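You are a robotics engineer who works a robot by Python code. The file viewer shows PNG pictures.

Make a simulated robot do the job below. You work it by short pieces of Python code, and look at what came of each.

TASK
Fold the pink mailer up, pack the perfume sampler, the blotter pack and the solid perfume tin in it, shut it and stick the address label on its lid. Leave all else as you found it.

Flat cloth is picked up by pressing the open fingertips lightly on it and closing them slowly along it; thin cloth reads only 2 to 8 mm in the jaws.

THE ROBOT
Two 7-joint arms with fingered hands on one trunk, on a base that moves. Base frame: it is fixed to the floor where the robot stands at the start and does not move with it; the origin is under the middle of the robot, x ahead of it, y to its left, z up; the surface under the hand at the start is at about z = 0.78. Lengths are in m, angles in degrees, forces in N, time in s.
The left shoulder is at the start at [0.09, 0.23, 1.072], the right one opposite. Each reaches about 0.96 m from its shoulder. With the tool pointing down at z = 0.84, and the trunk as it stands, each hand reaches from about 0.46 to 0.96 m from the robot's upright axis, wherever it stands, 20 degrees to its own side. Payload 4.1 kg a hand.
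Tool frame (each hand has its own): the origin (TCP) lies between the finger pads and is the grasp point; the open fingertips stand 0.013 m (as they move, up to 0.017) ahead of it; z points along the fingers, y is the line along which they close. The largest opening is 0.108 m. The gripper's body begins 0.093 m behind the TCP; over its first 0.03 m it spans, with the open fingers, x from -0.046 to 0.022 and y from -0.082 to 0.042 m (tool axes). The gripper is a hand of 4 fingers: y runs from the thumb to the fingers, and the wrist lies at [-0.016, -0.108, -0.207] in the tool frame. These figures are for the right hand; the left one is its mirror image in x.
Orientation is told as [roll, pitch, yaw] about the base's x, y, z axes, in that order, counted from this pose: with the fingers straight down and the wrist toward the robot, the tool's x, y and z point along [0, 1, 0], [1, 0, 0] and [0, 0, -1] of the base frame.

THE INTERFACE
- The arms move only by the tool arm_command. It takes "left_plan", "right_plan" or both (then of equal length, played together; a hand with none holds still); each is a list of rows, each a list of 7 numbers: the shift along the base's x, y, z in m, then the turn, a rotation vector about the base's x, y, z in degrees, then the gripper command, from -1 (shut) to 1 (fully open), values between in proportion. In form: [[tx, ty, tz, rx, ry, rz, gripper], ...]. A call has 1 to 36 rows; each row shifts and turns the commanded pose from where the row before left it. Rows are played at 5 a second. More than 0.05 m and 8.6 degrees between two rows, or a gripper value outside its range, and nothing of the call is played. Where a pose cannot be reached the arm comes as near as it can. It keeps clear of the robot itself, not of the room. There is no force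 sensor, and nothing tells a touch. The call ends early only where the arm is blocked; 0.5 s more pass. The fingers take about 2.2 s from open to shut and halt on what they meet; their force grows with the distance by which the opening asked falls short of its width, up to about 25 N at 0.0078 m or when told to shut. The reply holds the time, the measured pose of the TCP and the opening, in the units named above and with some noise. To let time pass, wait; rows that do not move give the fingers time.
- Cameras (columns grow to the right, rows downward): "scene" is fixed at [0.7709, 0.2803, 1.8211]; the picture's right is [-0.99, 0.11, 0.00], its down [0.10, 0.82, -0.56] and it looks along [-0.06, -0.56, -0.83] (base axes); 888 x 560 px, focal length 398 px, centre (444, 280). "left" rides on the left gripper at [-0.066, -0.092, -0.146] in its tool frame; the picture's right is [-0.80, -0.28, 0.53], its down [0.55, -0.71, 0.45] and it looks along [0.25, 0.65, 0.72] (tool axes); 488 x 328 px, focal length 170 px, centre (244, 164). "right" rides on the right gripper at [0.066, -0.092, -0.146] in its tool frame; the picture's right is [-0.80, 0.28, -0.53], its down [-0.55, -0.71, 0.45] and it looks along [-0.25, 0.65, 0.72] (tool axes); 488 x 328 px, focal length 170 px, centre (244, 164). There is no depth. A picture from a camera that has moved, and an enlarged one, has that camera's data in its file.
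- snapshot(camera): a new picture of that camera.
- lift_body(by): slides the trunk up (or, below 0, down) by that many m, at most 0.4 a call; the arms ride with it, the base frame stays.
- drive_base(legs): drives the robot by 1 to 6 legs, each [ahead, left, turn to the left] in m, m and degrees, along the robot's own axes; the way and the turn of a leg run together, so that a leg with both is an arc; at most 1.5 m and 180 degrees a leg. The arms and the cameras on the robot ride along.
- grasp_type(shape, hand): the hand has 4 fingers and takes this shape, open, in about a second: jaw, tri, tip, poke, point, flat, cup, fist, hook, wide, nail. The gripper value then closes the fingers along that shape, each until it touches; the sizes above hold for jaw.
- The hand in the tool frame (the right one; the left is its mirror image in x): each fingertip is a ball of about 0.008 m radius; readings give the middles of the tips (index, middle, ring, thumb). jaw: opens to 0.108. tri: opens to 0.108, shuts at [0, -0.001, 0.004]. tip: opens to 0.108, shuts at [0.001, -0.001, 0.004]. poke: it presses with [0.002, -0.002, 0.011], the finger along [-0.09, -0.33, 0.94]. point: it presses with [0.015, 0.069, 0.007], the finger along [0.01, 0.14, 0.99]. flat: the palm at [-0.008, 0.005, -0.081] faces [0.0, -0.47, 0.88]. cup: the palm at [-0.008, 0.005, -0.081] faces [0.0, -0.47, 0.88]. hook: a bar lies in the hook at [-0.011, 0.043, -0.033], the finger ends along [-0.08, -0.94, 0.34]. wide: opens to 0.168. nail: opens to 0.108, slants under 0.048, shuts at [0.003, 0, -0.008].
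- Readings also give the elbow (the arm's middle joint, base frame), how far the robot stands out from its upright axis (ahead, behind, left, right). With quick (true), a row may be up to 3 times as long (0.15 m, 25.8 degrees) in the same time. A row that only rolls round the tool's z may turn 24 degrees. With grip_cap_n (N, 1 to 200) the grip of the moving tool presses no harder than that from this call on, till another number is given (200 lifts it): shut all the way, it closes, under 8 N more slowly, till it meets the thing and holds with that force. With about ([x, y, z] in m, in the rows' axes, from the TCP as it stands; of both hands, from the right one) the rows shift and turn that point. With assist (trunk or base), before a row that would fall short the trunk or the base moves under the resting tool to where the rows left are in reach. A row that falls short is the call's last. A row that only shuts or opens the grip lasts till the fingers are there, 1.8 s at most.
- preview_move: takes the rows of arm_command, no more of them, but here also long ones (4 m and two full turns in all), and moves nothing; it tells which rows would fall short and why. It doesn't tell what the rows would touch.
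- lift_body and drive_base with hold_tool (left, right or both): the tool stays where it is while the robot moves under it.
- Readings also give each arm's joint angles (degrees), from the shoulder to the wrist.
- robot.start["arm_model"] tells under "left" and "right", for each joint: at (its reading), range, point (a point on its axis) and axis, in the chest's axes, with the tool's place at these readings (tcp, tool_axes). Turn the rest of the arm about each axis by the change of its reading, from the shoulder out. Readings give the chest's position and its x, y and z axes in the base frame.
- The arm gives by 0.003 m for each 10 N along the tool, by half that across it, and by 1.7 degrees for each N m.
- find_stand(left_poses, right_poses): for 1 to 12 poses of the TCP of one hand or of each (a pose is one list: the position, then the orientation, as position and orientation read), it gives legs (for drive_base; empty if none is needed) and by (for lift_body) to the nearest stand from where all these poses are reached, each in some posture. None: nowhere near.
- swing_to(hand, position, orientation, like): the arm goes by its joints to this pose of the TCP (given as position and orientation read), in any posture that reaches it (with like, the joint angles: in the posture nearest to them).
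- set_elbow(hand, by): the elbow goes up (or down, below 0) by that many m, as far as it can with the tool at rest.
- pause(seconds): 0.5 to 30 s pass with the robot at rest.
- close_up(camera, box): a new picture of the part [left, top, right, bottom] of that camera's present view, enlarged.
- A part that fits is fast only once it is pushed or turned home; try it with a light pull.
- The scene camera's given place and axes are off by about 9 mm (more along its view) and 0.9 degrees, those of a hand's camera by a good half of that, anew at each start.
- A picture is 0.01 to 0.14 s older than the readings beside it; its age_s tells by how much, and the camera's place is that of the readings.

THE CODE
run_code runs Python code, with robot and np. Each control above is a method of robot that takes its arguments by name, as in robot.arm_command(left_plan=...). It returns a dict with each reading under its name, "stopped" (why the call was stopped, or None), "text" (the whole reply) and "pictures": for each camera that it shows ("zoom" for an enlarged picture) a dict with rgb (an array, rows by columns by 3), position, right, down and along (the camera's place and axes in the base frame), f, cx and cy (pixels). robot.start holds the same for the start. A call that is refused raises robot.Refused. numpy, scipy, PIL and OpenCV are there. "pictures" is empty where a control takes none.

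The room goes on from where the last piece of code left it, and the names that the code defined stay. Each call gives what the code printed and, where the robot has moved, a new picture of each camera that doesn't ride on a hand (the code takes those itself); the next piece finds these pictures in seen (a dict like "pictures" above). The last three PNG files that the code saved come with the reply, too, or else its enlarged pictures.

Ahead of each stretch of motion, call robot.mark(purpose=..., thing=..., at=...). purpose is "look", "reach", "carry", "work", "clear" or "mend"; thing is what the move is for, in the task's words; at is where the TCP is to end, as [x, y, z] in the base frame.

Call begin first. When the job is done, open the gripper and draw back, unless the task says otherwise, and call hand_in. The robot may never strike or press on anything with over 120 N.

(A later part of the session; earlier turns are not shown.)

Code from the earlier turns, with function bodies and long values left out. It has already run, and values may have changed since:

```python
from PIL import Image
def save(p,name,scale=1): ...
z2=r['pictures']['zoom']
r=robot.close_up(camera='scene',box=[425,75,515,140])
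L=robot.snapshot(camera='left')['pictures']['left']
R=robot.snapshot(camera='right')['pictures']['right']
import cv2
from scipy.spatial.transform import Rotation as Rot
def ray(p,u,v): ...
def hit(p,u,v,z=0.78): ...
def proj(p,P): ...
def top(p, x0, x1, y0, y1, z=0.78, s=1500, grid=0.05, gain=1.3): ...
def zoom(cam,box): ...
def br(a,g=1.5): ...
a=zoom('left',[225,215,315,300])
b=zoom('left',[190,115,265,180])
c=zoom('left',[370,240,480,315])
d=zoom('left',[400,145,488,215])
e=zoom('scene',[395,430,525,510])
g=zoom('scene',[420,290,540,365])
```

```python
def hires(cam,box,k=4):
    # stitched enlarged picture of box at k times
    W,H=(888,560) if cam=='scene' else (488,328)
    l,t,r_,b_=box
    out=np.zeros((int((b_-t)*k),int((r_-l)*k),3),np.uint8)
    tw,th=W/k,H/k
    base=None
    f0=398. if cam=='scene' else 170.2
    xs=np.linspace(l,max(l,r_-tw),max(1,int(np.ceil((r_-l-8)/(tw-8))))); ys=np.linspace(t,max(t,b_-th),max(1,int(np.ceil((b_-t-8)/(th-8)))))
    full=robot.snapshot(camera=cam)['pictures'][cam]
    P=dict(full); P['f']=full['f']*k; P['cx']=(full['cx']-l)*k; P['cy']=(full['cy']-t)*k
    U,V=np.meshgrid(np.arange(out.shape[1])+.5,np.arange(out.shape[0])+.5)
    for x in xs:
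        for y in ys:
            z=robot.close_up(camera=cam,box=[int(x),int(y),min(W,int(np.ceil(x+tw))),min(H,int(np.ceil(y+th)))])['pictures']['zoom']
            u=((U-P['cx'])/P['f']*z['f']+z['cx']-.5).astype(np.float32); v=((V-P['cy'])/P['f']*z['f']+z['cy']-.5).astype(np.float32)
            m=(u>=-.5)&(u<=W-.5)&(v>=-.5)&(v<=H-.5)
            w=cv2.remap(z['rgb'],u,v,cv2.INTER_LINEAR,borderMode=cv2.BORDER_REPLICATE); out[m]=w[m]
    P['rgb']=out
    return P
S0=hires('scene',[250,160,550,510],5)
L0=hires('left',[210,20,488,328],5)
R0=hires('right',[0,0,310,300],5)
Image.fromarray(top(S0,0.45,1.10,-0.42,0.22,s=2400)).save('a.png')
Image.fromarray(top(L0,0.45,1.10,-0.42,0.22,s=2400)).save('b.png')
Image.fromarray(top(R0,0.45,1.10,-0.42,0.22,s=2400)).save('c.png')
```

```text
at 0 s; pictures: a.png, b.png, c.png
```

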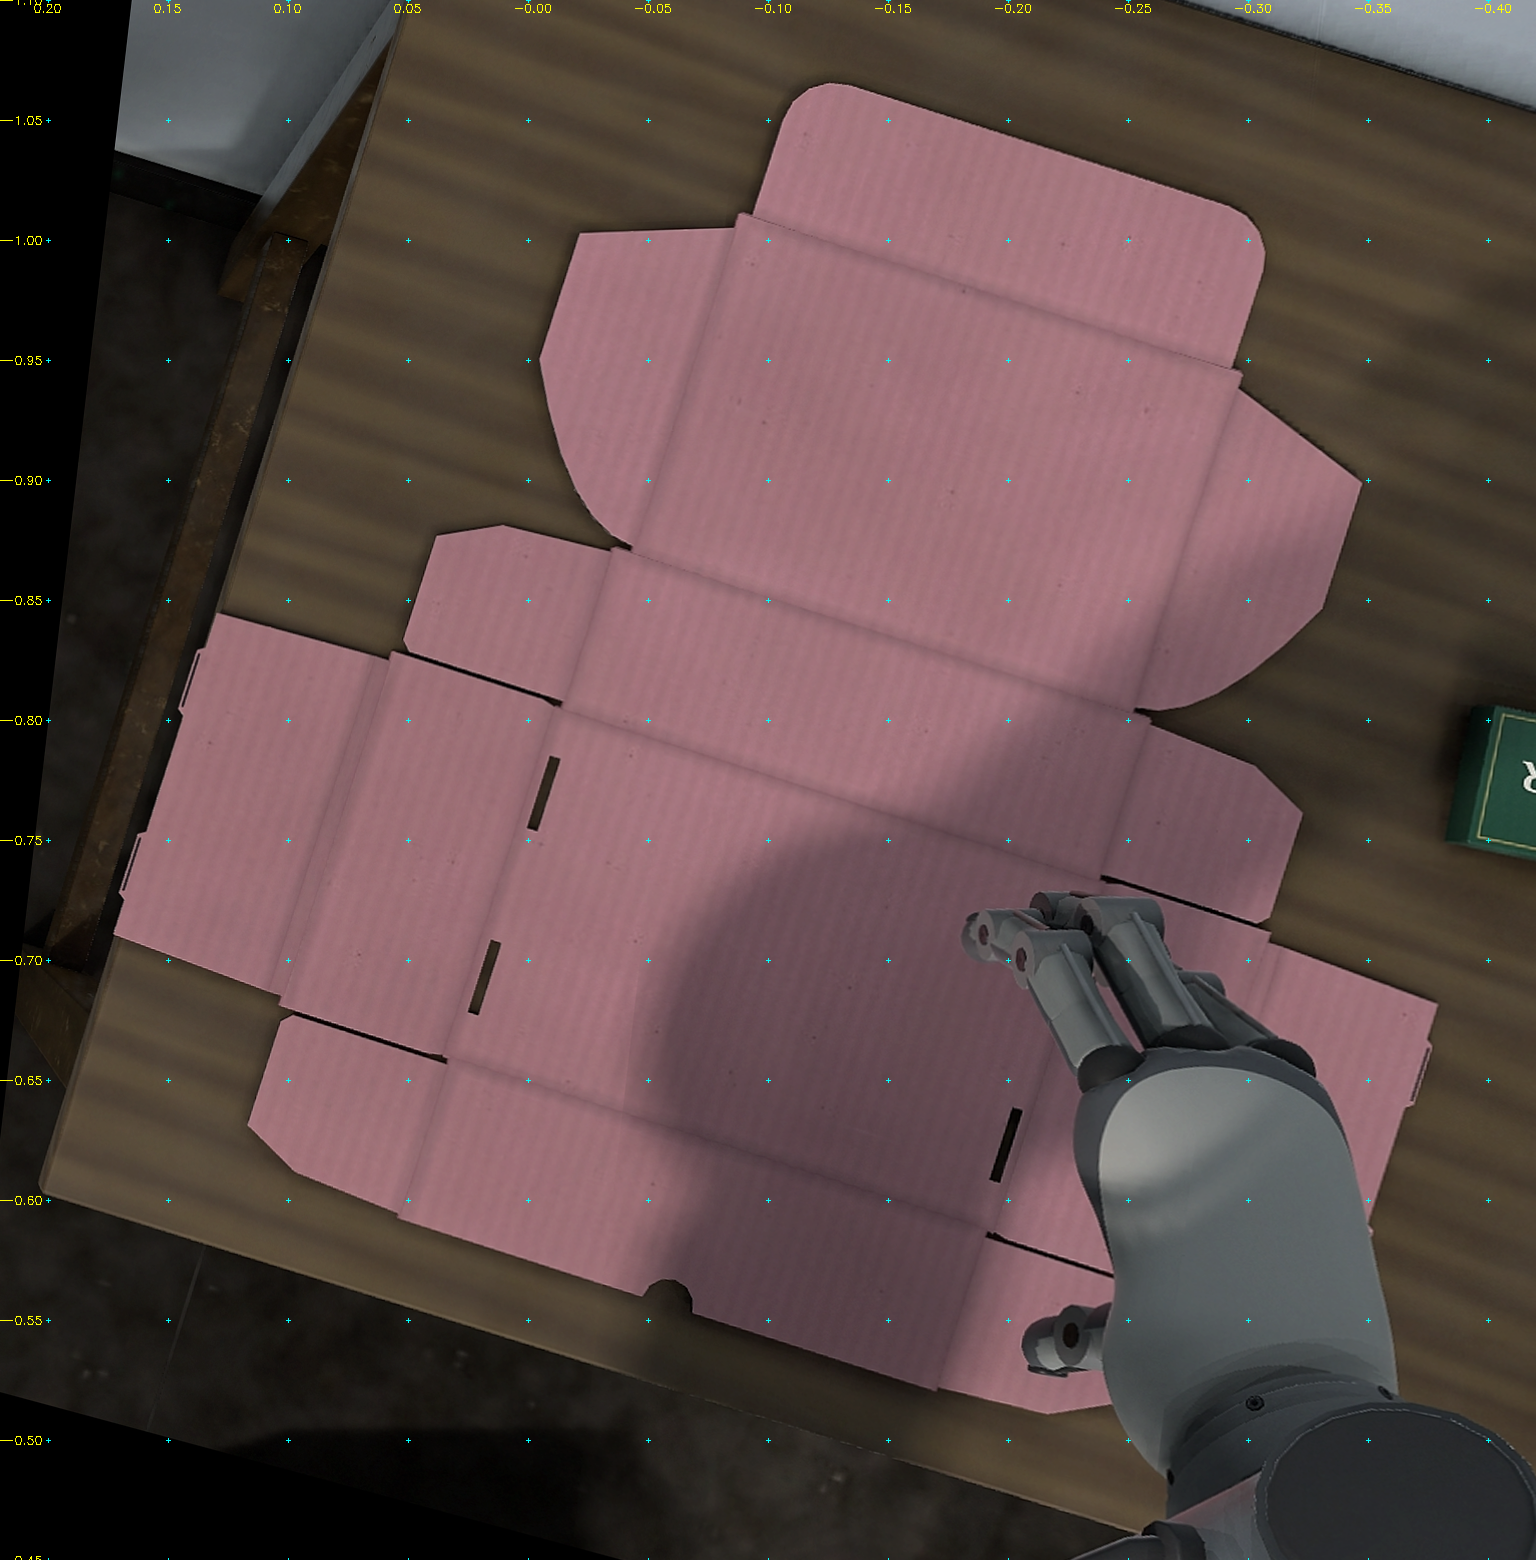

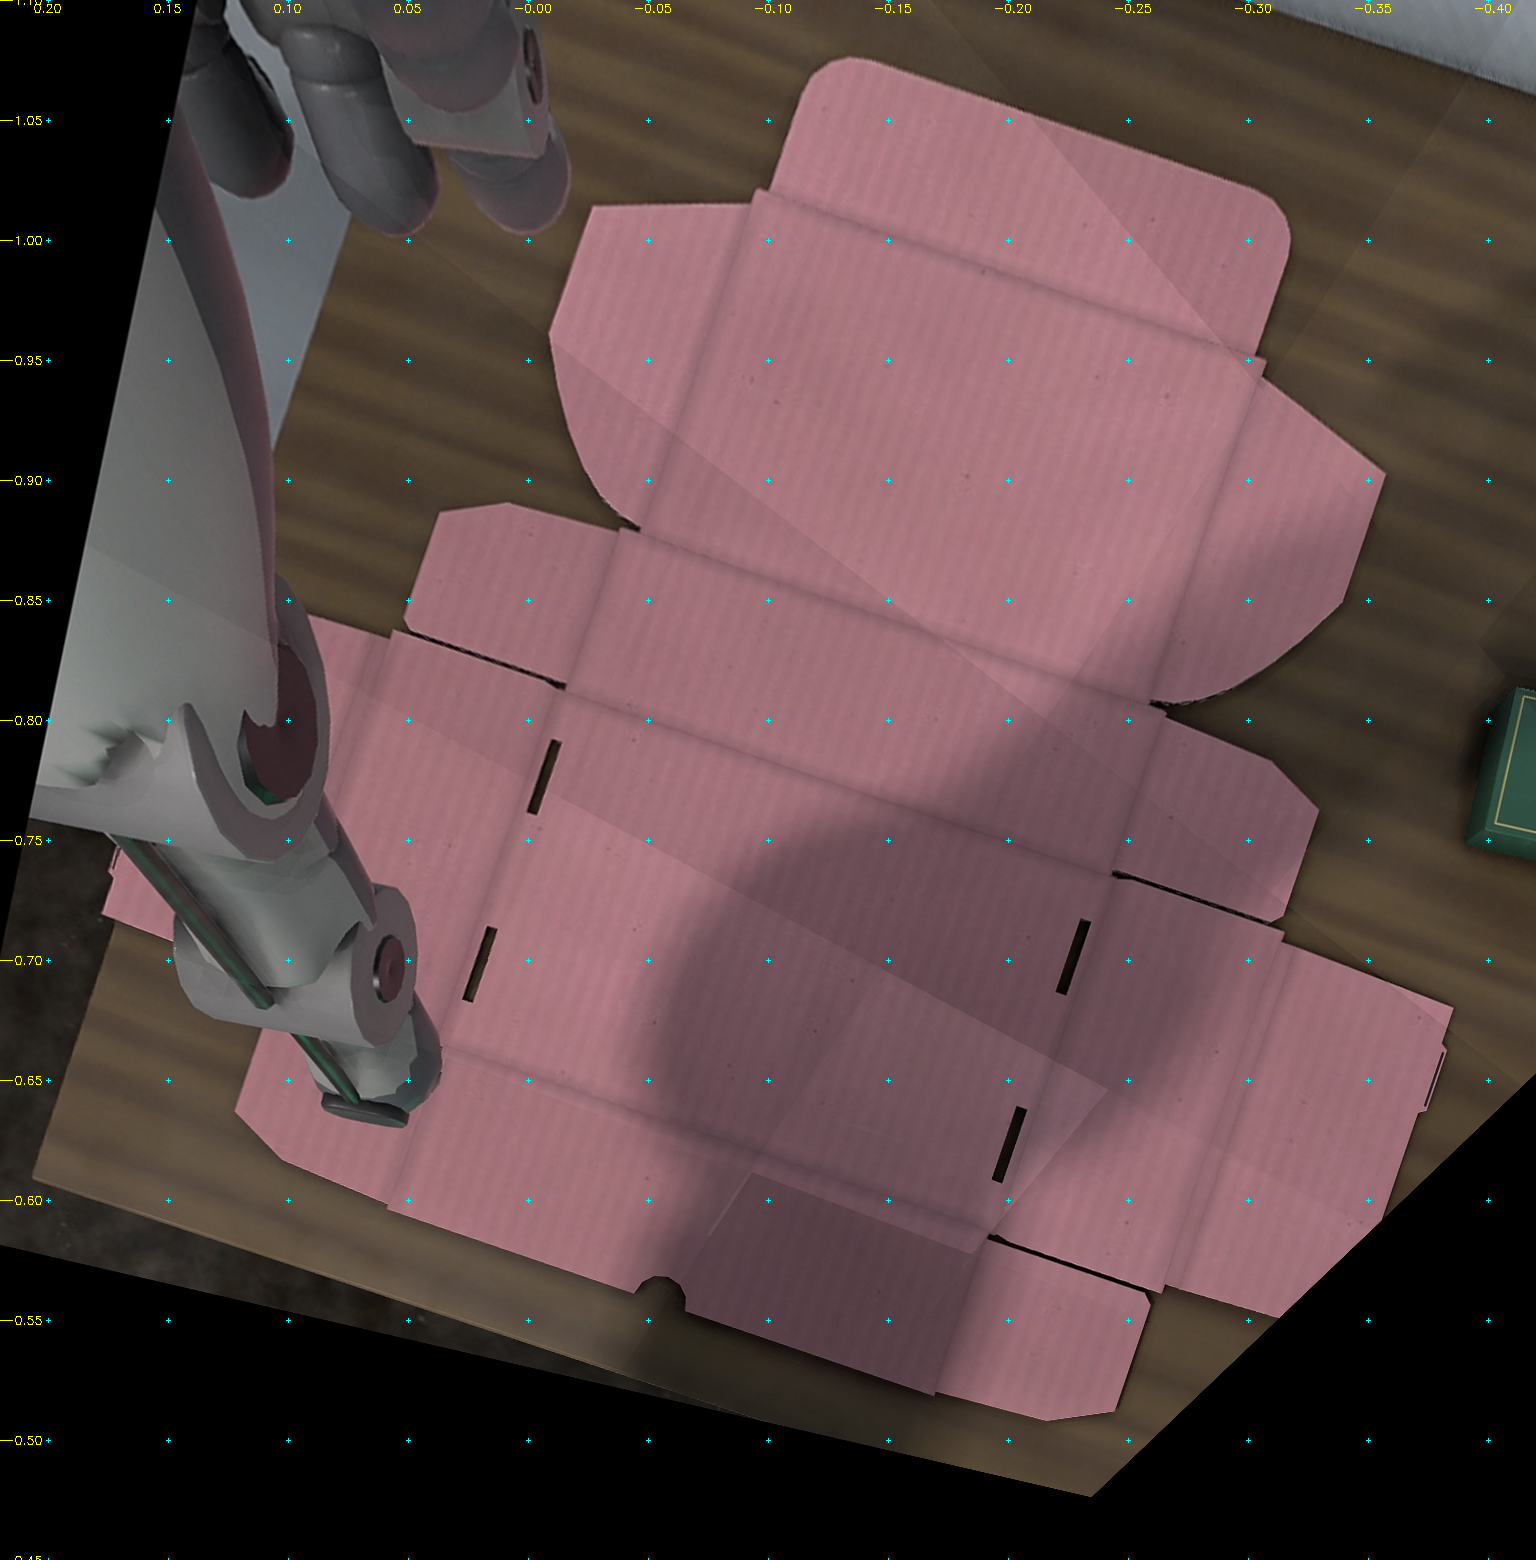

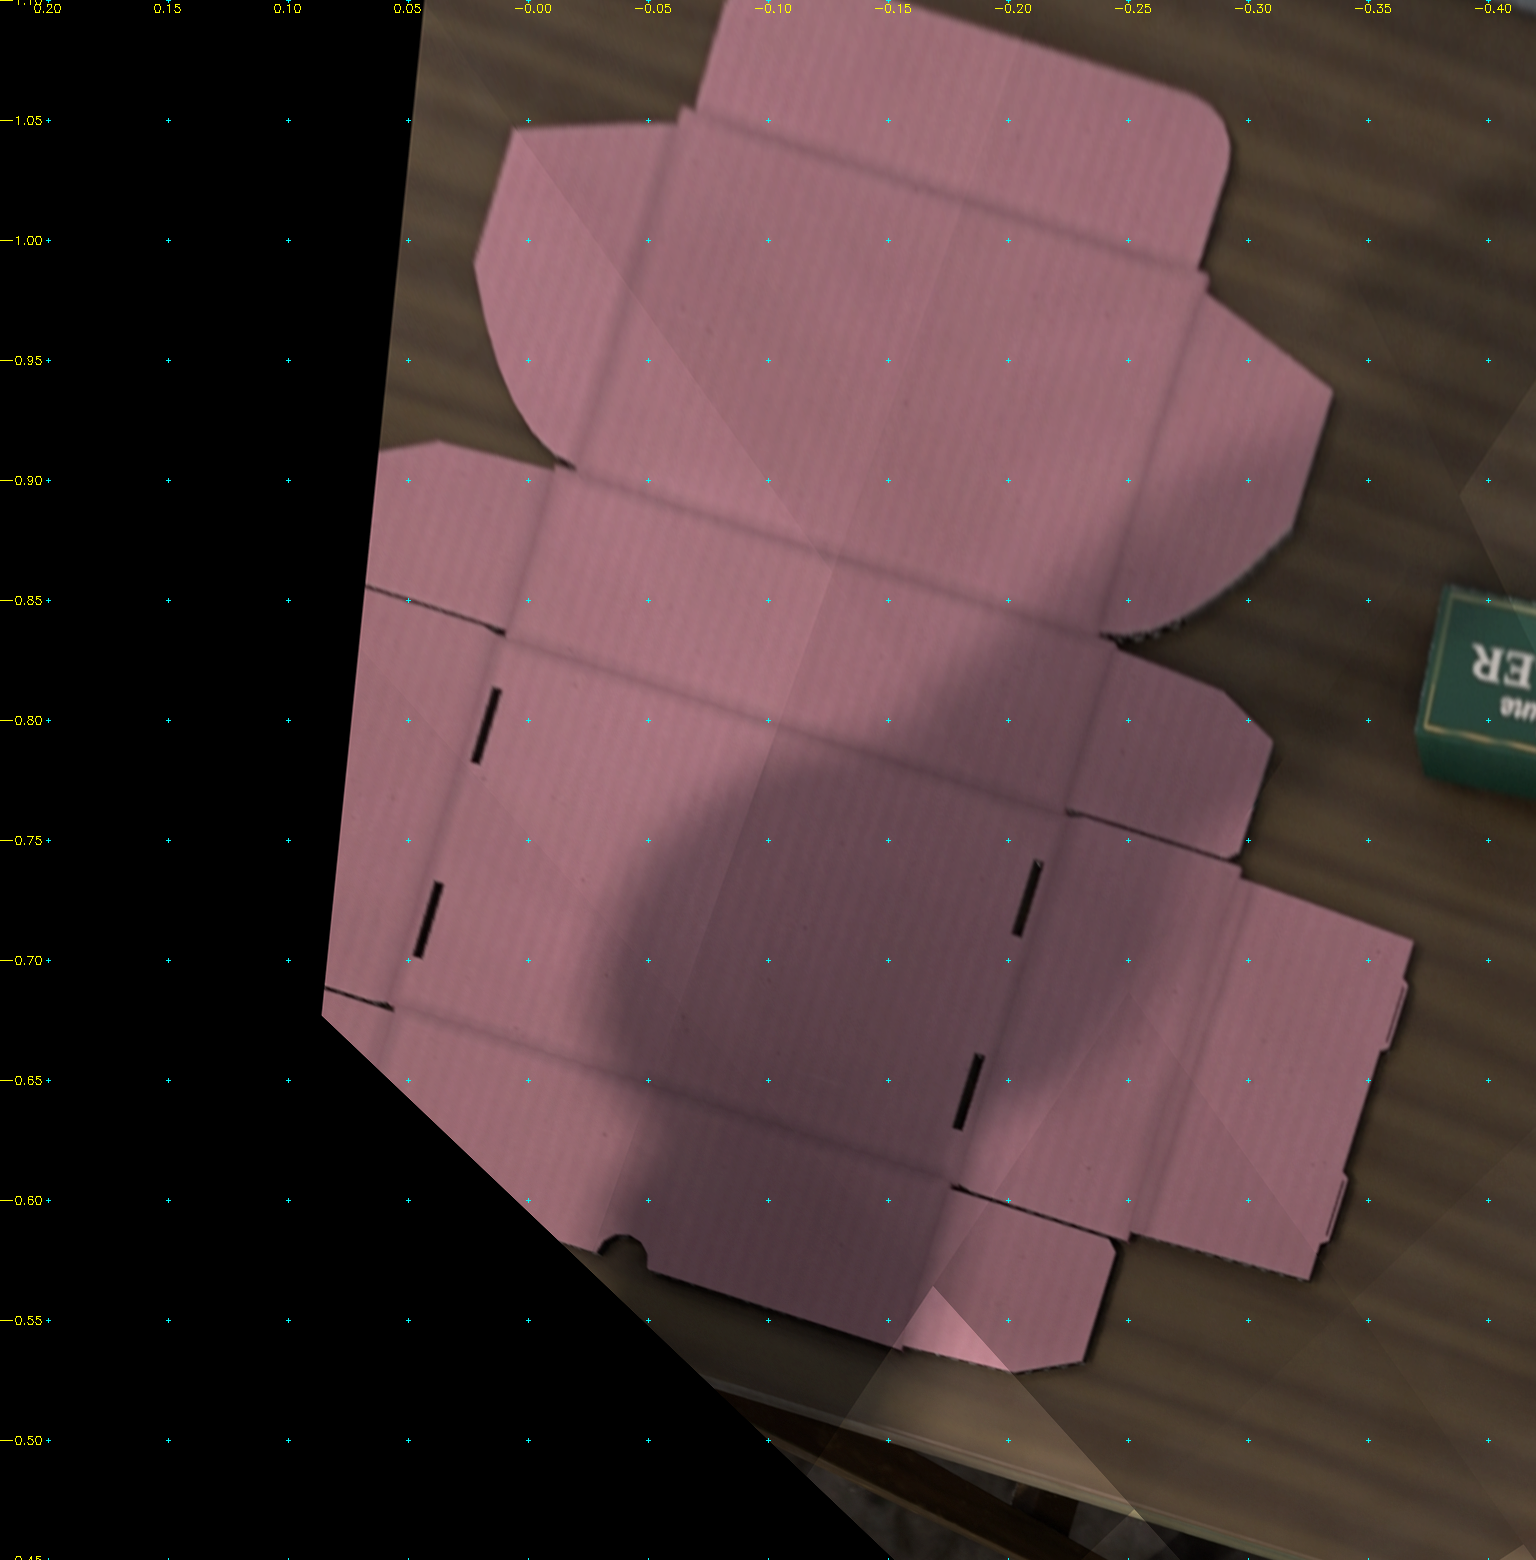

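```python
from scipy.optimize import least_squares
F={'wingL_far':[(580,233),(593,206),(513,128)],'wingL_near':[(540,360),(549,333),(474,264)],'lidL':[(739,212),(757,188),(683,105)],
'lidR':[(1243,372),(1267,359),(1210,273)],'wingR_far':[(1362,483),(1386,474),(1334,391)],'wingR_near':[(1323,608),(1343,602),(1293,528)],
'earBL_1':[(503,525),(508,503),(439,441)],'earBL_2':[(436,536),(440,513),None],'earBR_1':[(1255,766),(1272,761),(1224,690)],'earBR_2':[(1302,812),(1319,810),(1273,741)],
'slotBL':[(544,794),(545,777),(486,726)],'slotFL':[(484,978),(480,964),(428,920)],'slotFR':[(1006,1145),(1009,1145),(968,1092)],'slotBR':[None,(1073,957),(1027,898)],
'innerR_back':[(1438,1004),(1454,1008),(1414,941)],'innerL_front':[(114,934),(102,914),None],'earFL_1':[(295,1172),(282,1160),None],'earFL_2':[(247,1125),(235,1111),None],
'frontL':[(397,1217),(387,1208),None],'frontR':[(937,1391),(934,1396),(903,1351)],'earFR_1':[(1048,1414),(1046,1421),(1013,1373)],'earFR_2':[None,(1115,1411),(1083,1361)]}
cams0=[S0,L0,R0]
def rect2w(c,r_): return np.array([1.10-r_/2400,0.22-c/2400,0.78])
obs=[(i,j,proj(cams0[j],rect2w(*F[n][j]))) for i,n in enumerate(F) for j in range(3) if F[n][j]]
def corr(p,x):
    # x: shift (3) and turn (3) in the camera's own axes
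    A=np.stack([p['right'],p['down'],p['along']],1).astype(float)
    u,_,vt=np.linalg.svd(A);A=u@vt
    q=dict(p); q['position']=np.array(p['position'])+A@x[:3]; B=A@Rot.from_rotvec(x[3:6]).as_matrix()
    q['right'],q['down'],q['along']=B.T
    return q
R00=np.array([[0,1,0],[1,0,0],[0,0,-1.]]).T
def ori2R(o): return Rot.from_euler('xyz',o,degrees=True).as_matrix()@R00
def R2ori(Rm): return Rot.from_matrix(Rm@R00.T).as_euler('xyz',degrees=True)
st=robot.start
def tipsW(s,h): return np.array(s[h+'_position'])+np.array(s[h+'_fingertips'])@ori2R(s[h+'_orientation']).T
# overlay of the fingertips to see the camera errors
def draw_ball(im,p,P,r_=0.008,col=(0,255,0)):
    uv=proj(p,P); d=np.linalg.norm(P-p['position']); 
    v=(P-p['position'])/d; a=np.cross(v,[0.1,0.2,1]);a/=np.linalg.norm(a);b=np.cross(v,a)
    pts=proj(p,[P+r_*(np.cos(t)*a+np.sin(t)*b) for t in np.linspace(0,6.283,30)])
    cv2.polylines(im,[np.round((pts-.5)*16).astype(np.int32)],True,col,1,cv2.LINE_AA,4)
def res(x):
    cs=[corr(cams0[j],x[6*j:6*j+6]) for j in range(3)]; z=x[18]; P=x[19:].reshape(-1,2)
    r_=[(proj(cs[j],[*P[i],z])-uv)/1.5 for i,j,uv in obs]
    pr=[x[0:3]/[.005,.005,.008],x[3:6]/np.radians(.55),x[6:9]/.003,x[9:12]/np.radians(.33),x[12:15]/.003,x[15:18]/np.radians(.33)]
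    return np.concatenate(r_+pr)
x0=np.r_[np.zeros(18),0.78,np.array([rect2w(*[q for q in F[n] if q][0])[:2] for n in F]).ravel()]
s=least_squares(res,x0); x=s.x
print(s.cost,x[18]); C=np.linalg.inv(s.jac.T@s.jac); print('sd z',np.sqrt(C[18,18]),np.sqrt(C[19,19]),np.sqrt(C[20,20]))
for j in range(3): print(np.round(x[6*j:6*j+3],4),np.round(np.degrees(x[6*j+3:6*j+6]),2))
Pts=dict(zip(F,x[19:].reshape(-1,2)))
CAL={'scene':x[0:6].copy(),'left':x[6:12].copy(),'right':x[12:18].copy()}
for n in Pts: print(n,np.round(Pts[n],4))
ims=[]
for cam,box,h in [('scene',[430,300,520,360],'left'),('scene',[500,140,590,200],'right')]:
    z=corr(zoom(cam,box),CAL[cam]); im=br(z['rgb']).copy()
    for P in tipsW(st,h): draw_ball(im,z,P)
    ims.append(im)
Image.fromarray(np.hstack(ims)).save('a.png')
ims=[]
for cam,box in [('left',[190,115,280,175]),('left',[215,230,305,290]),('right',[225,115,315,175]),('right',[195,220,285,280])]:
    z=corr(zoom(cam,box),CAL[cam]); z['rgb']=cv2.resize(z['rgb'],None,fx=2,fy=2,interpolation=cv2.INTER_CUBIC)
    for k in('f','cx','cy'): z[k]*=2
    im=br(z['rgb'],2).copy()
    for P in tipsW(st,cam): draw_ball(im,z,P)
    ims.append(im)
Image.fromarray(np.vstack([np.hstack(ims[:2]),np.hstack(ims[2:])])).save('b.png')
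```

```text
11.090769596965414 0.7949266713912253
sd z 0.003785913500190037 0.00453934041262072 0.0033789609436197287
[ 0.0002 -0.0049  0.0004] [0.01 0.02 0.35]
[-0.0008 -0.0011  0.0014] [-0.32 -0.45 -0.49]
[-0.0018  0.0009 -0.0008] [-0.76 -0.33  0.21]
wingL_far [ 1.0013 -0.0242]
wingL_near [ 0.9492 -0.0074]
lidL [ 1.0097 -0.0904]
lidR [ 0.9426 -0.2971]
wingR_far [ 0.8967 -0.3455]
wingR_near [ 0.8449 -0.3288]
earBL_1 [0.8811 0.0082]
earBL_2 [0.8767 0.0357]
earBR_1 [ 0.7805 -0.3009]
earBR_2 [ 0.7611 -0.32  ]
slotBL [ 0.7703 -0.008 ]
slotFL [0.6947 0.017 ]
slotFR [ 0.6247 -0.1971]
slotBR [ 0.7007 -0.2217]
innerR_back [ 0.682  -0.3752]
innerL_front [0.7134 0.1694]
earFL_1 [0.6151 0.0955]
earFL_2 [0.6346 0.115 ]
frontL [0.5963 0.0533]
frontR [ 0.5234 -0.1685]
earFR_1 [ 0.5138 -0.2133]
earFR_2 [ 0.5183 -0.241 ]
at 0 s; pictures: a.png, b.png
```

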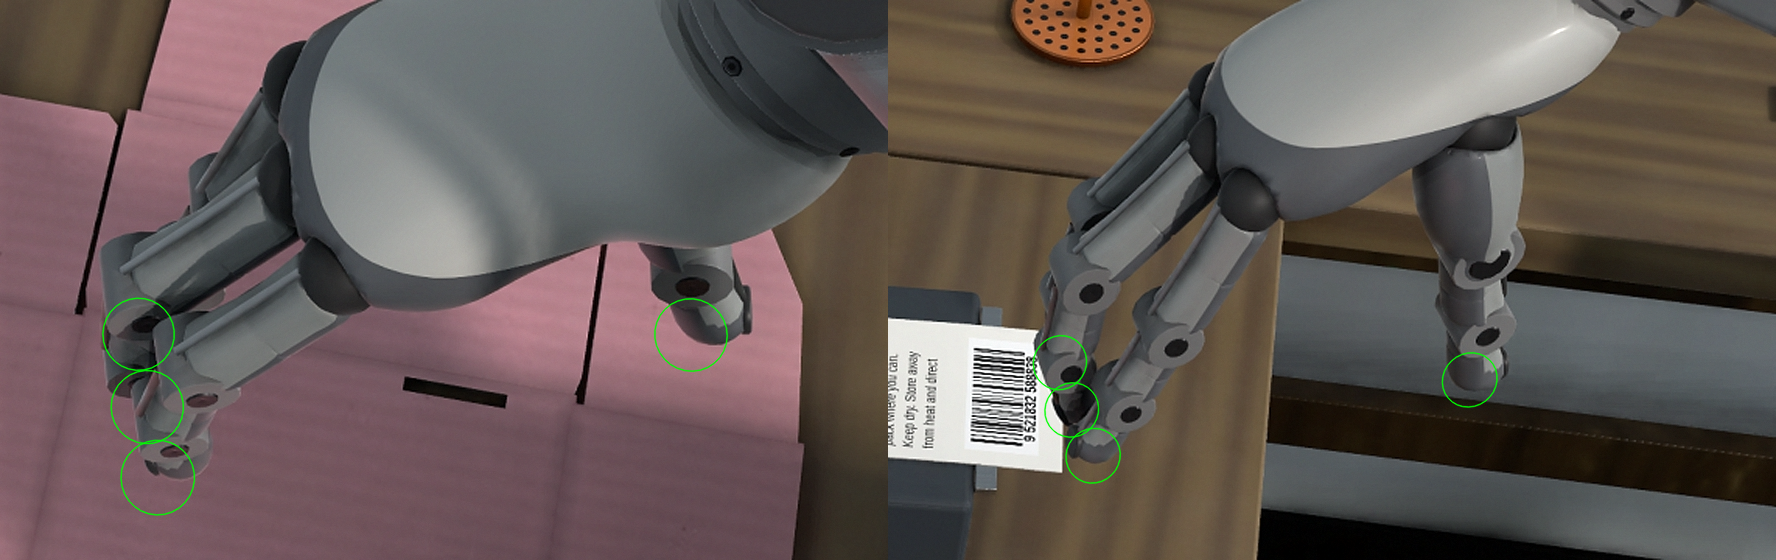

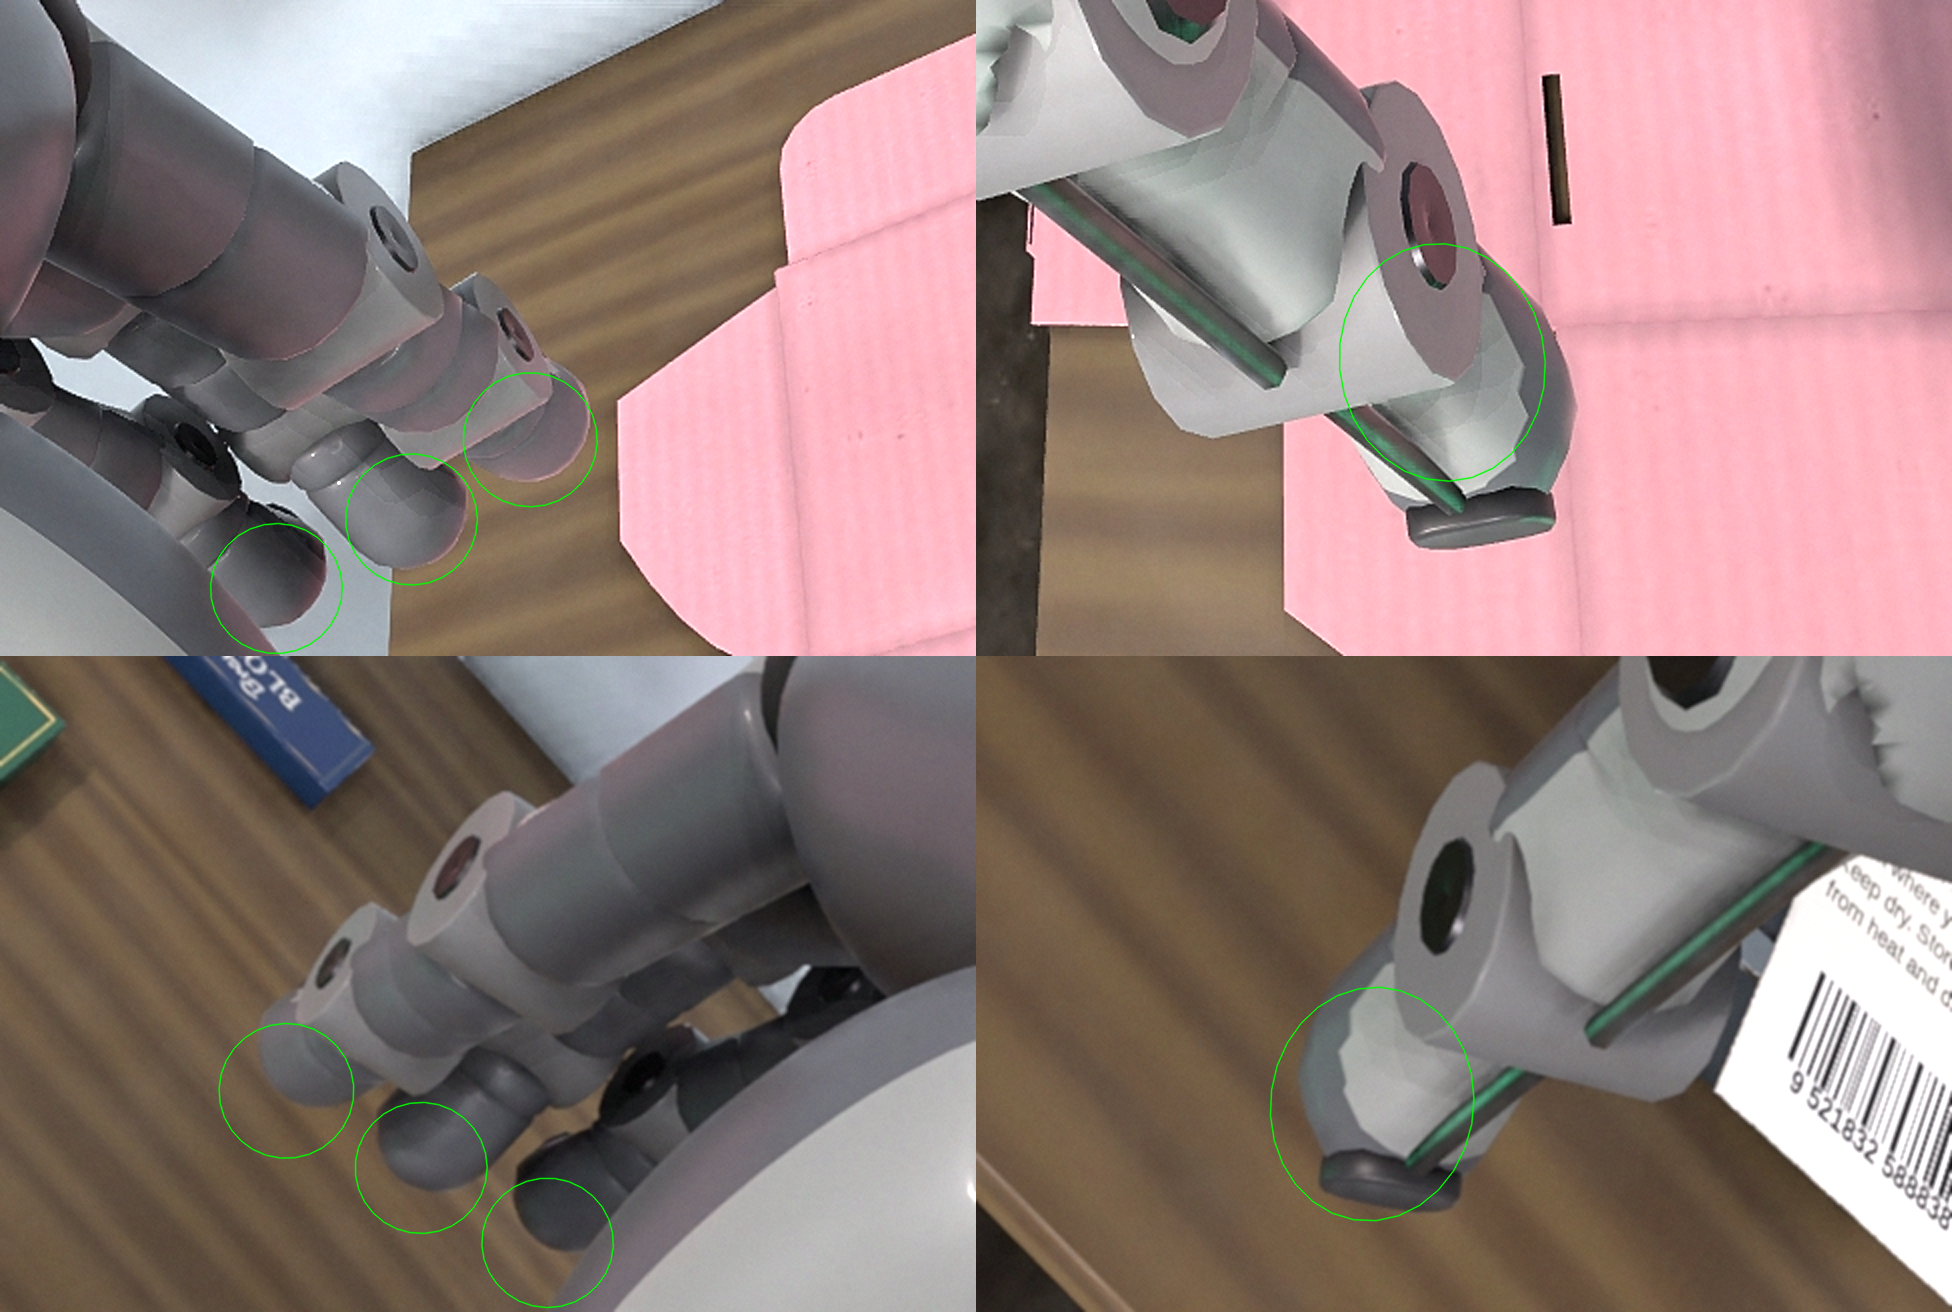

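```python
tipobs=[]
for j,cam,box,h,k,lst in [(0,'scene',[430,300,520,360],'left',1,{3:(708,313),2:(180,447)}),(0,'scene',[500,140,590,200],'right',1,{3:(588,370),0:(209,443)}),
   (1,'left',[190,115,280,175],'left',2,{0:(530,420),1:(408,508),2:(267,567)}),(1,'left',[215,230,305,290],'left',2,{3:(500,395)}),
   (2,'right',[225,115,315,175],'right',2,{0:(315,394),1:(436,477),2:(571,537)}),(2,'right',[195,220,285,280],'right',2,{3:(410,420)})]:
    z=zoom(cam,box)
    for i,(u,v) in lst.items():
        c=cams0[j]; uv=np.array([(u/k-z['cx'])/z['f']*c['f']+c['cx'],(v/k-z['cy'])/z['f']*c['f']+c['cy']])
        tipobs.append((j,tipsW(st,h)[i],uv))
def res2(x):
    cs=[corr(cams0[j],x[6*j:6*j+6]) for j in range(3)]
    e=[(proj(cs[j],P)-uv)/cs[j]['f']*np.linalg.norm(P-cs[j]['position'])/0.0015 for j,P,uv in tipobs]
    return np.concatenate([res(x)]+e)
s=least_squares(res2,x); x=s.x
print(s.cost,x[18]); C=np.linalg.inv(s.jac.T@s.jac); print('sd z',np.sqrt(C[18,18]),np.sqrt(C[19,19]),np.sqrt(C[20,20]))
print(np.round(res2(x)[-24:],1))
for j in range(3): print(np.round(x[6*j:6*j+3],4),np.round(np.degrees(x[6*j+3:6*j+6]),2))
Pts=dict(zip(F,x[19:].reshape(-1,2)))
CAL={'scene':x[0:6].copy(),'left':x[6:12].copy(),'right':x[12:18].copy()}
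ZT=x[18]
cB=(Pts['slotBL']+Pts['slotFL']+Pts['slotFR']+Pts['slotBR'])/4
v=(Pts['wingL_far']-Pts['wingR_far'])+(Pts['earFL_2']-Pts['earFR_2'])+(Pts['earBL_2']-Pts['earBR_2'])
yawB=np.degrees(np.arctan2(v[1],v[0]))-90
print(cB,yawB)
def Rz(a): return Rot.from_euler('z',a,degrees=True).as_matrix()
for n in Pts: print(n,np.round(Rz(-yawB)[:2,:2]@(Pts[n]-cB)*1000,1))
def topB(p,c,yaw,x0,x1,y0,y1,z,s=2400,grid=0.02,gain=1.3):
    q=dict(p); M=Rz(-yaw)
    q['position']=M@(np.array(p['position'])-[c[0],c[1],0])
    for k in('right','down','along'): q[k]=M@p[k]
    return top(q,x0,x1,y0,y1,z,s,grid,gain)
Image.fromarray(topB(corr(S0,CAL['scene']),cB,yawB,-0.2,0.40,-0.3,0.3,ZT,s=3000)).save('a.png')
SS=hires('scene',[250,110,560,520],3)
Image.fromarray(topB(corr(SS,CAL['scene']),cB,yawB,-0.4,0.5,-1.05,0.35,ZT,s=1200,grid=0.05)).save('b.png')
```

```text
20.13334891820767 0.7848083143202526
sd z 0.0013498761177931533 0.0019718237392385377 0.0014270008442407592
[-0.6 -0.5 -0.5  0.6 -0.4 -0.4  0.7  0.2  0.2  0.4  0.2 -0.1  0.4  0.9
 -1.2 -0.7 -1.   0.3  0.2 -0.  -0.4  1.3  0.5 -0.5]
[-0.0044 -0.0021 -0.0073] [-0.1   0.06  0.41]
[-0.0014  0.0005  0.007 ] [-0.28 -0.39 -0.45]
[-0.0037  0.005   0.002 ] [-0.8  -0.29  0.28]
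[ 0.7018124  -0.09941124] -18.122471604692805
wingL_far [268.1 170.7]
wingL_near [212.7 170.5]
lidL [297.  109.6]
lidR [ 297.2 -110.6]
wingR_far [ 268.2 -171.7]
wingR_near [ 213.1 -171.9]
earBL_1 [142.1 164.2]
earBL_2 [129.2 189.3]
earBR_1 [ 142.2 -165.2]
earBR_2 [ 129.5 -189.7]
slotBL [ 40.4 113.8]
slotFL [-40.3 114.2]
slotFR [ -40.5 -114. ]
slotBR [  40.4 -114. ]
innerR_back [  70.6 -267.8]
innerL_front [-70.2 266.9]
earFL_1 [-141.7  164.8]
earFL_2 [-129.1  189.7]
frontL [-146.6  118.2]
frontR [-147.1 -118.3]
earFR_1 [-142.3 -164.5]
earFR_2 [-129.3 -189.8]
at 0 s; pictures: a.png, b.png
```

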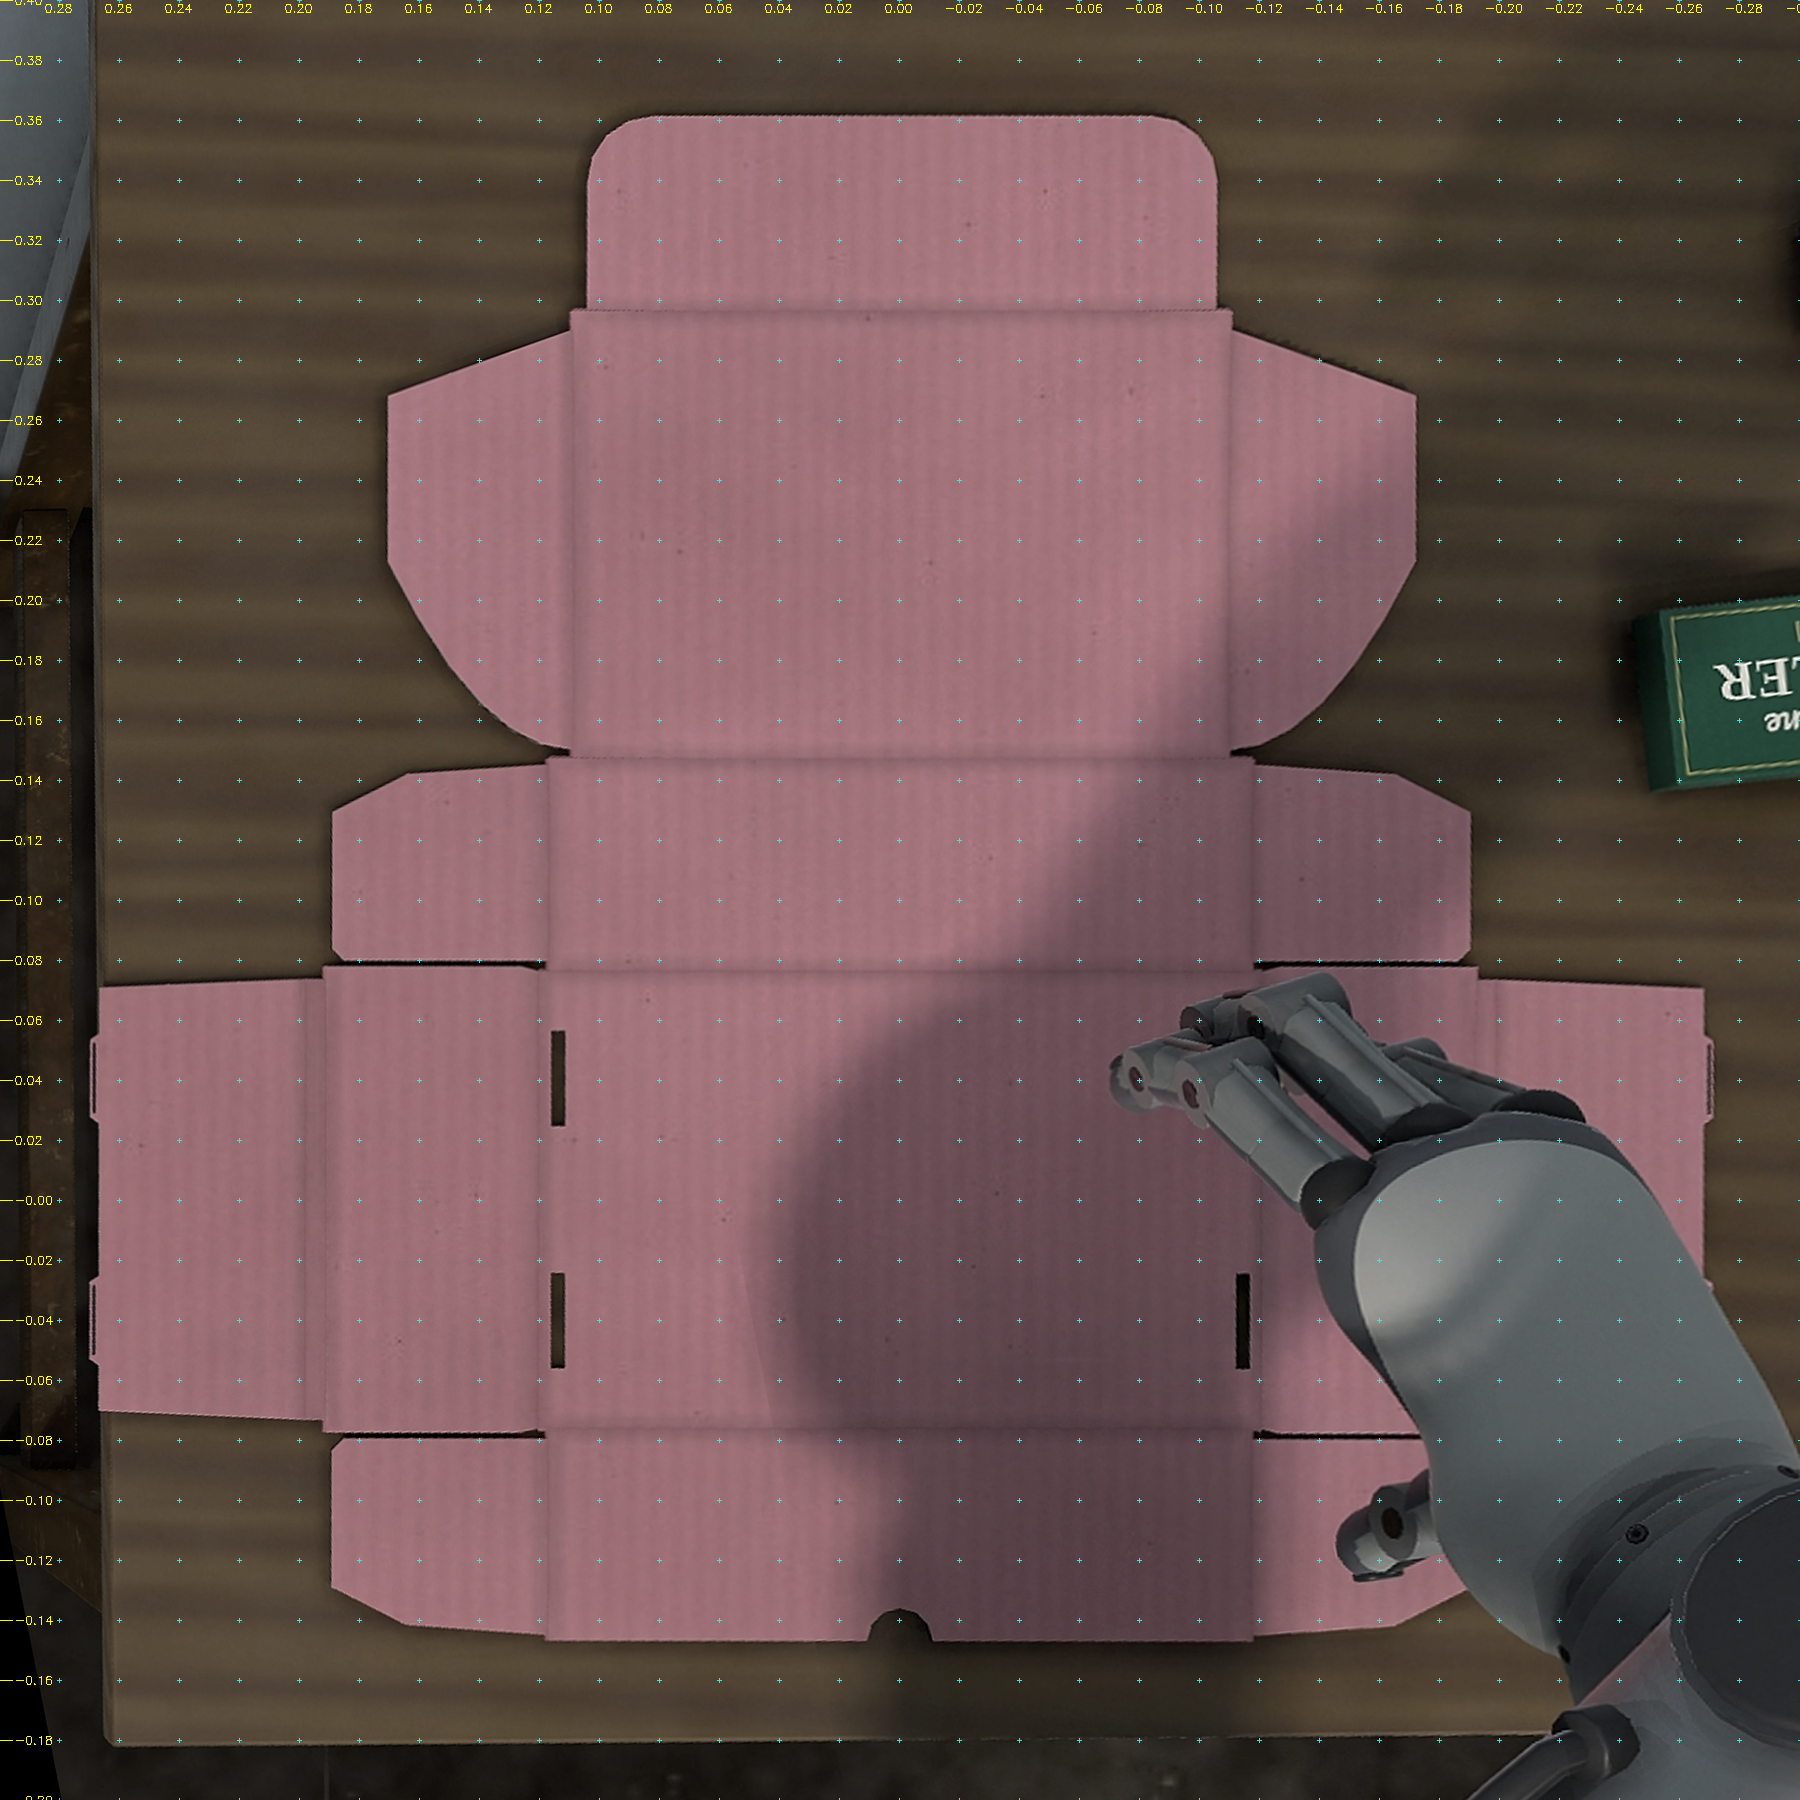

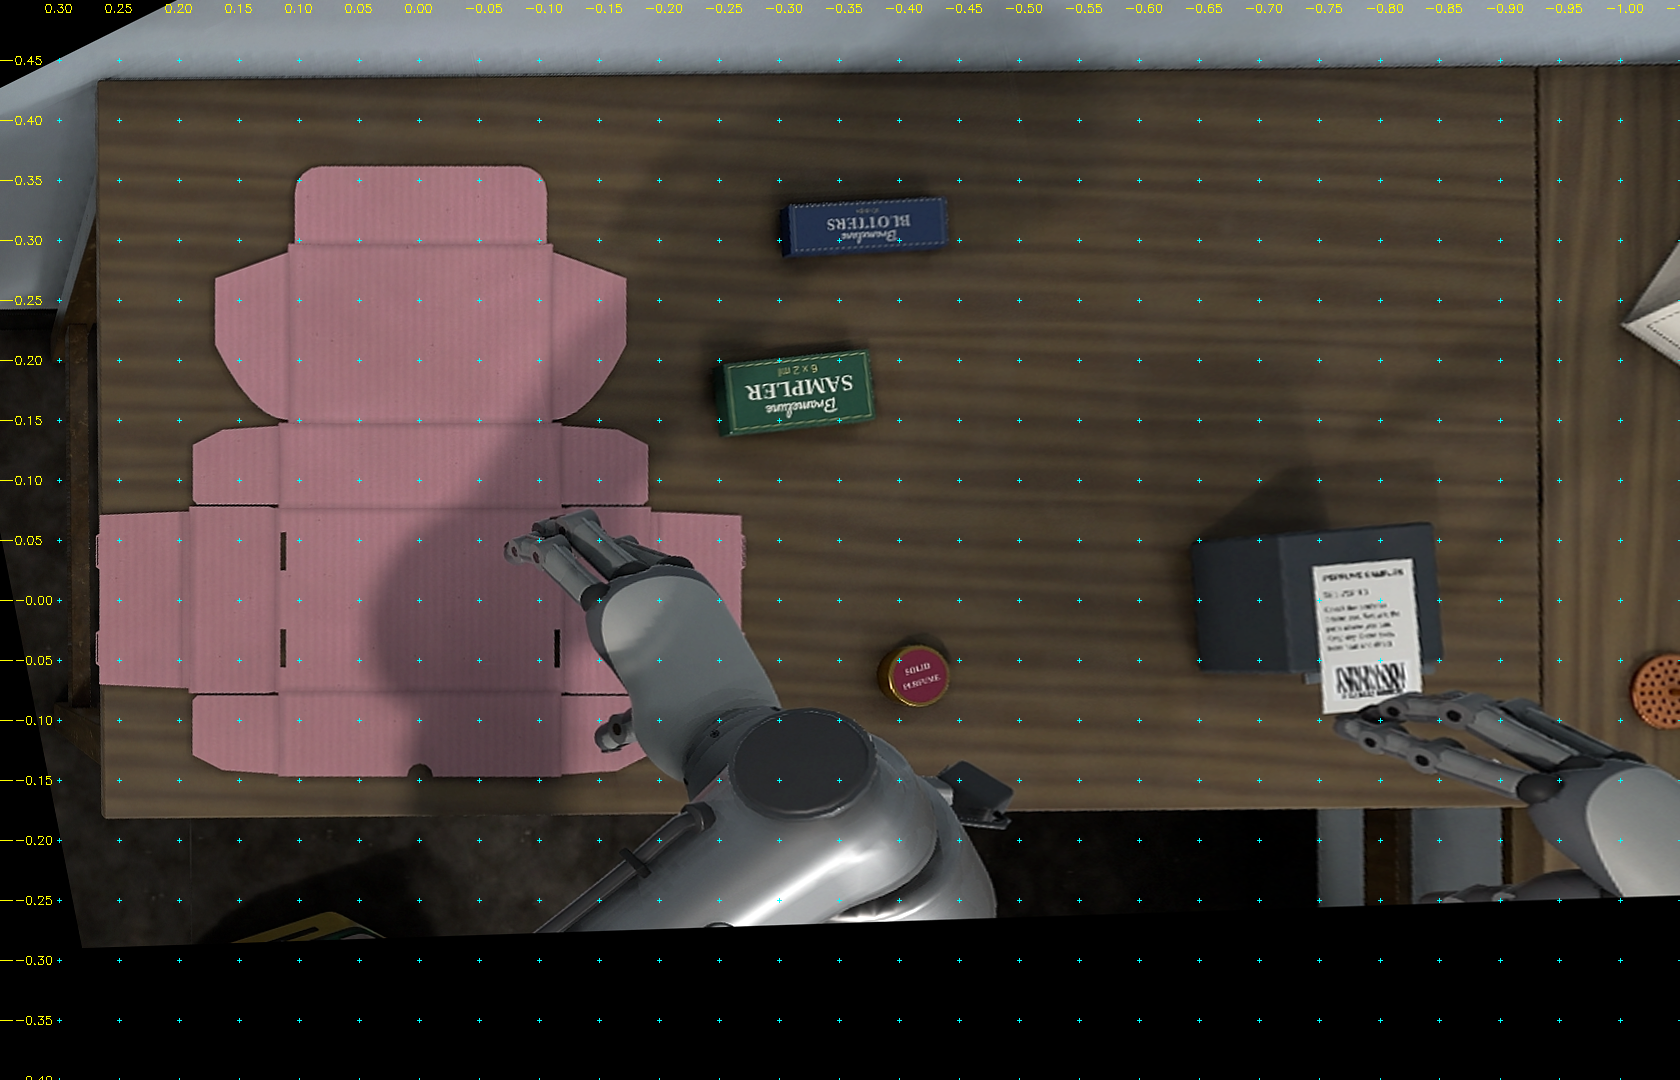

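```python
r=robot.snapshot(camera='scene'); print(r.keys()); print(r['text'])
AM=st['arm_model']
def fk(h,q):
    m=AM[h]; Rm=np.eye(3); t=np.zeros(3); pts=[];axs=[]
    for i in range(7):
        p=Rm@np.array(m['point'][i])+t; a=Rm@np.array(m['axis'][i]); a/=np.linalg.norm(a)
        pts.append(p);axs.append(a)
        Q=Rot.from_rotvec(a*np.radians(q[i]-m['at'][i])).as_matrix()
        Rm=Q@Rm; t=Q@(t-p)+p
    return Rm@np.array(m['tcp'])+t, Rm@np.array(m['tool_axes']).T, np.array(pts), np.array(axs)
for h in('left','right'):
    p,Rm,pts,axs=fk(h,st[h+'_joint angles']); print(h,np.round((pts-p)@Rm,3).tolist(),np.round(axs@Rm,2).tolist())
# side view of the right hand in its tool frame
z=corr(zoom('scene',[505,80,645,200]),CAL['scene'])
def toolview(z,s_,h,xs,s=4000):
    Rm=ori2R(s_[h+'_orientation']);p=np.array(s_[h+'_position'])
    ys=np.arange(0.10,-0.20,-1/s); zs=np.arange(-0.26,0.03,1/s)
    P=np.stack(np.broadcast_arrays(np.full((len(zs),len(ys)),xs),ys[None,:],zs[:,None]),-1)@Rm.T+p
    uv=proj(z,P).astype(np.float32)-.5
    im=br(cv2.remap(z['rgb'],uv[...,0],uv[...,1],cv2.INTER_CUBIC)).copy()
    for y in np.arange(-0.18,0.1,0.02):
        cv2.putText(im,'%d'%round(y*1000),(int((0.1-y)*s)-12,12),0,0.45,(255,255,0),1)
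        for zz in np.arange(-0.24,0.03,0.02):
            cv2.drawMarker(im,(int((0.1-y)*s),int((zz+0.26)*s)),(0,255,255),cv2.MARKER_CROSS,5,1); cv2.putText(im,'%d'%round(zz*1000),(2,int((zz+0.26)*s)+4),0,0.45,(255,255,0),1)
    return im
Image.fromarray(toolview(z,st,'right',0.009)).save('a.png')
Image.fromarray(br(zoom('scene',[420,60,888,520])['rgb'])).resize((1600,1009),Image.LANCZOS).save('b.png')
```

```text
dict_keys(['stopped', 'text', 'taken', 'pictures'])
taken
left [[0.247, -0.596, 0.031], [0.312, -0.576, 0.003], [0.324, -0.472, -0.046], [0.322, -0.228, -0.16], [0.244, -0.158, -0.194], [0.016, -0.108, -0.207], [0.016, -0.075, -0.163]] [[-0.96, -0.0, 0.3], [-0.27, -0.38, -0.88], [-0.11, -0.9, 0.42], [-0.02, 0.42, 0.91], [0.88, -0.43, 0.21], [0.47, 0.71, -0.53], [-0.0, -0.6, -0.8]]
right [[0.373, -0.331, 0.006], [0.299, -0.337, 0.005], [0.186, -0.35, 0.015], [-0.084, -0.359, 0.019], [-0.063, -0.279, -0.055], [-0.016, -0.108, -0.207], [-0.016, -0.075, -0.163]] [[-0.96, 0.0, -0.29], [0.09, -0.95, -0.28], [-0.99, -0.12, 0.09], [0.01, -0.68, -0.73], [0.46, 0.65, -0.6], [-0.88, 0.37, -0.28], [-0.0, 0.6, 0.8]]
at 0 s; pictures: a.png, b.png
```

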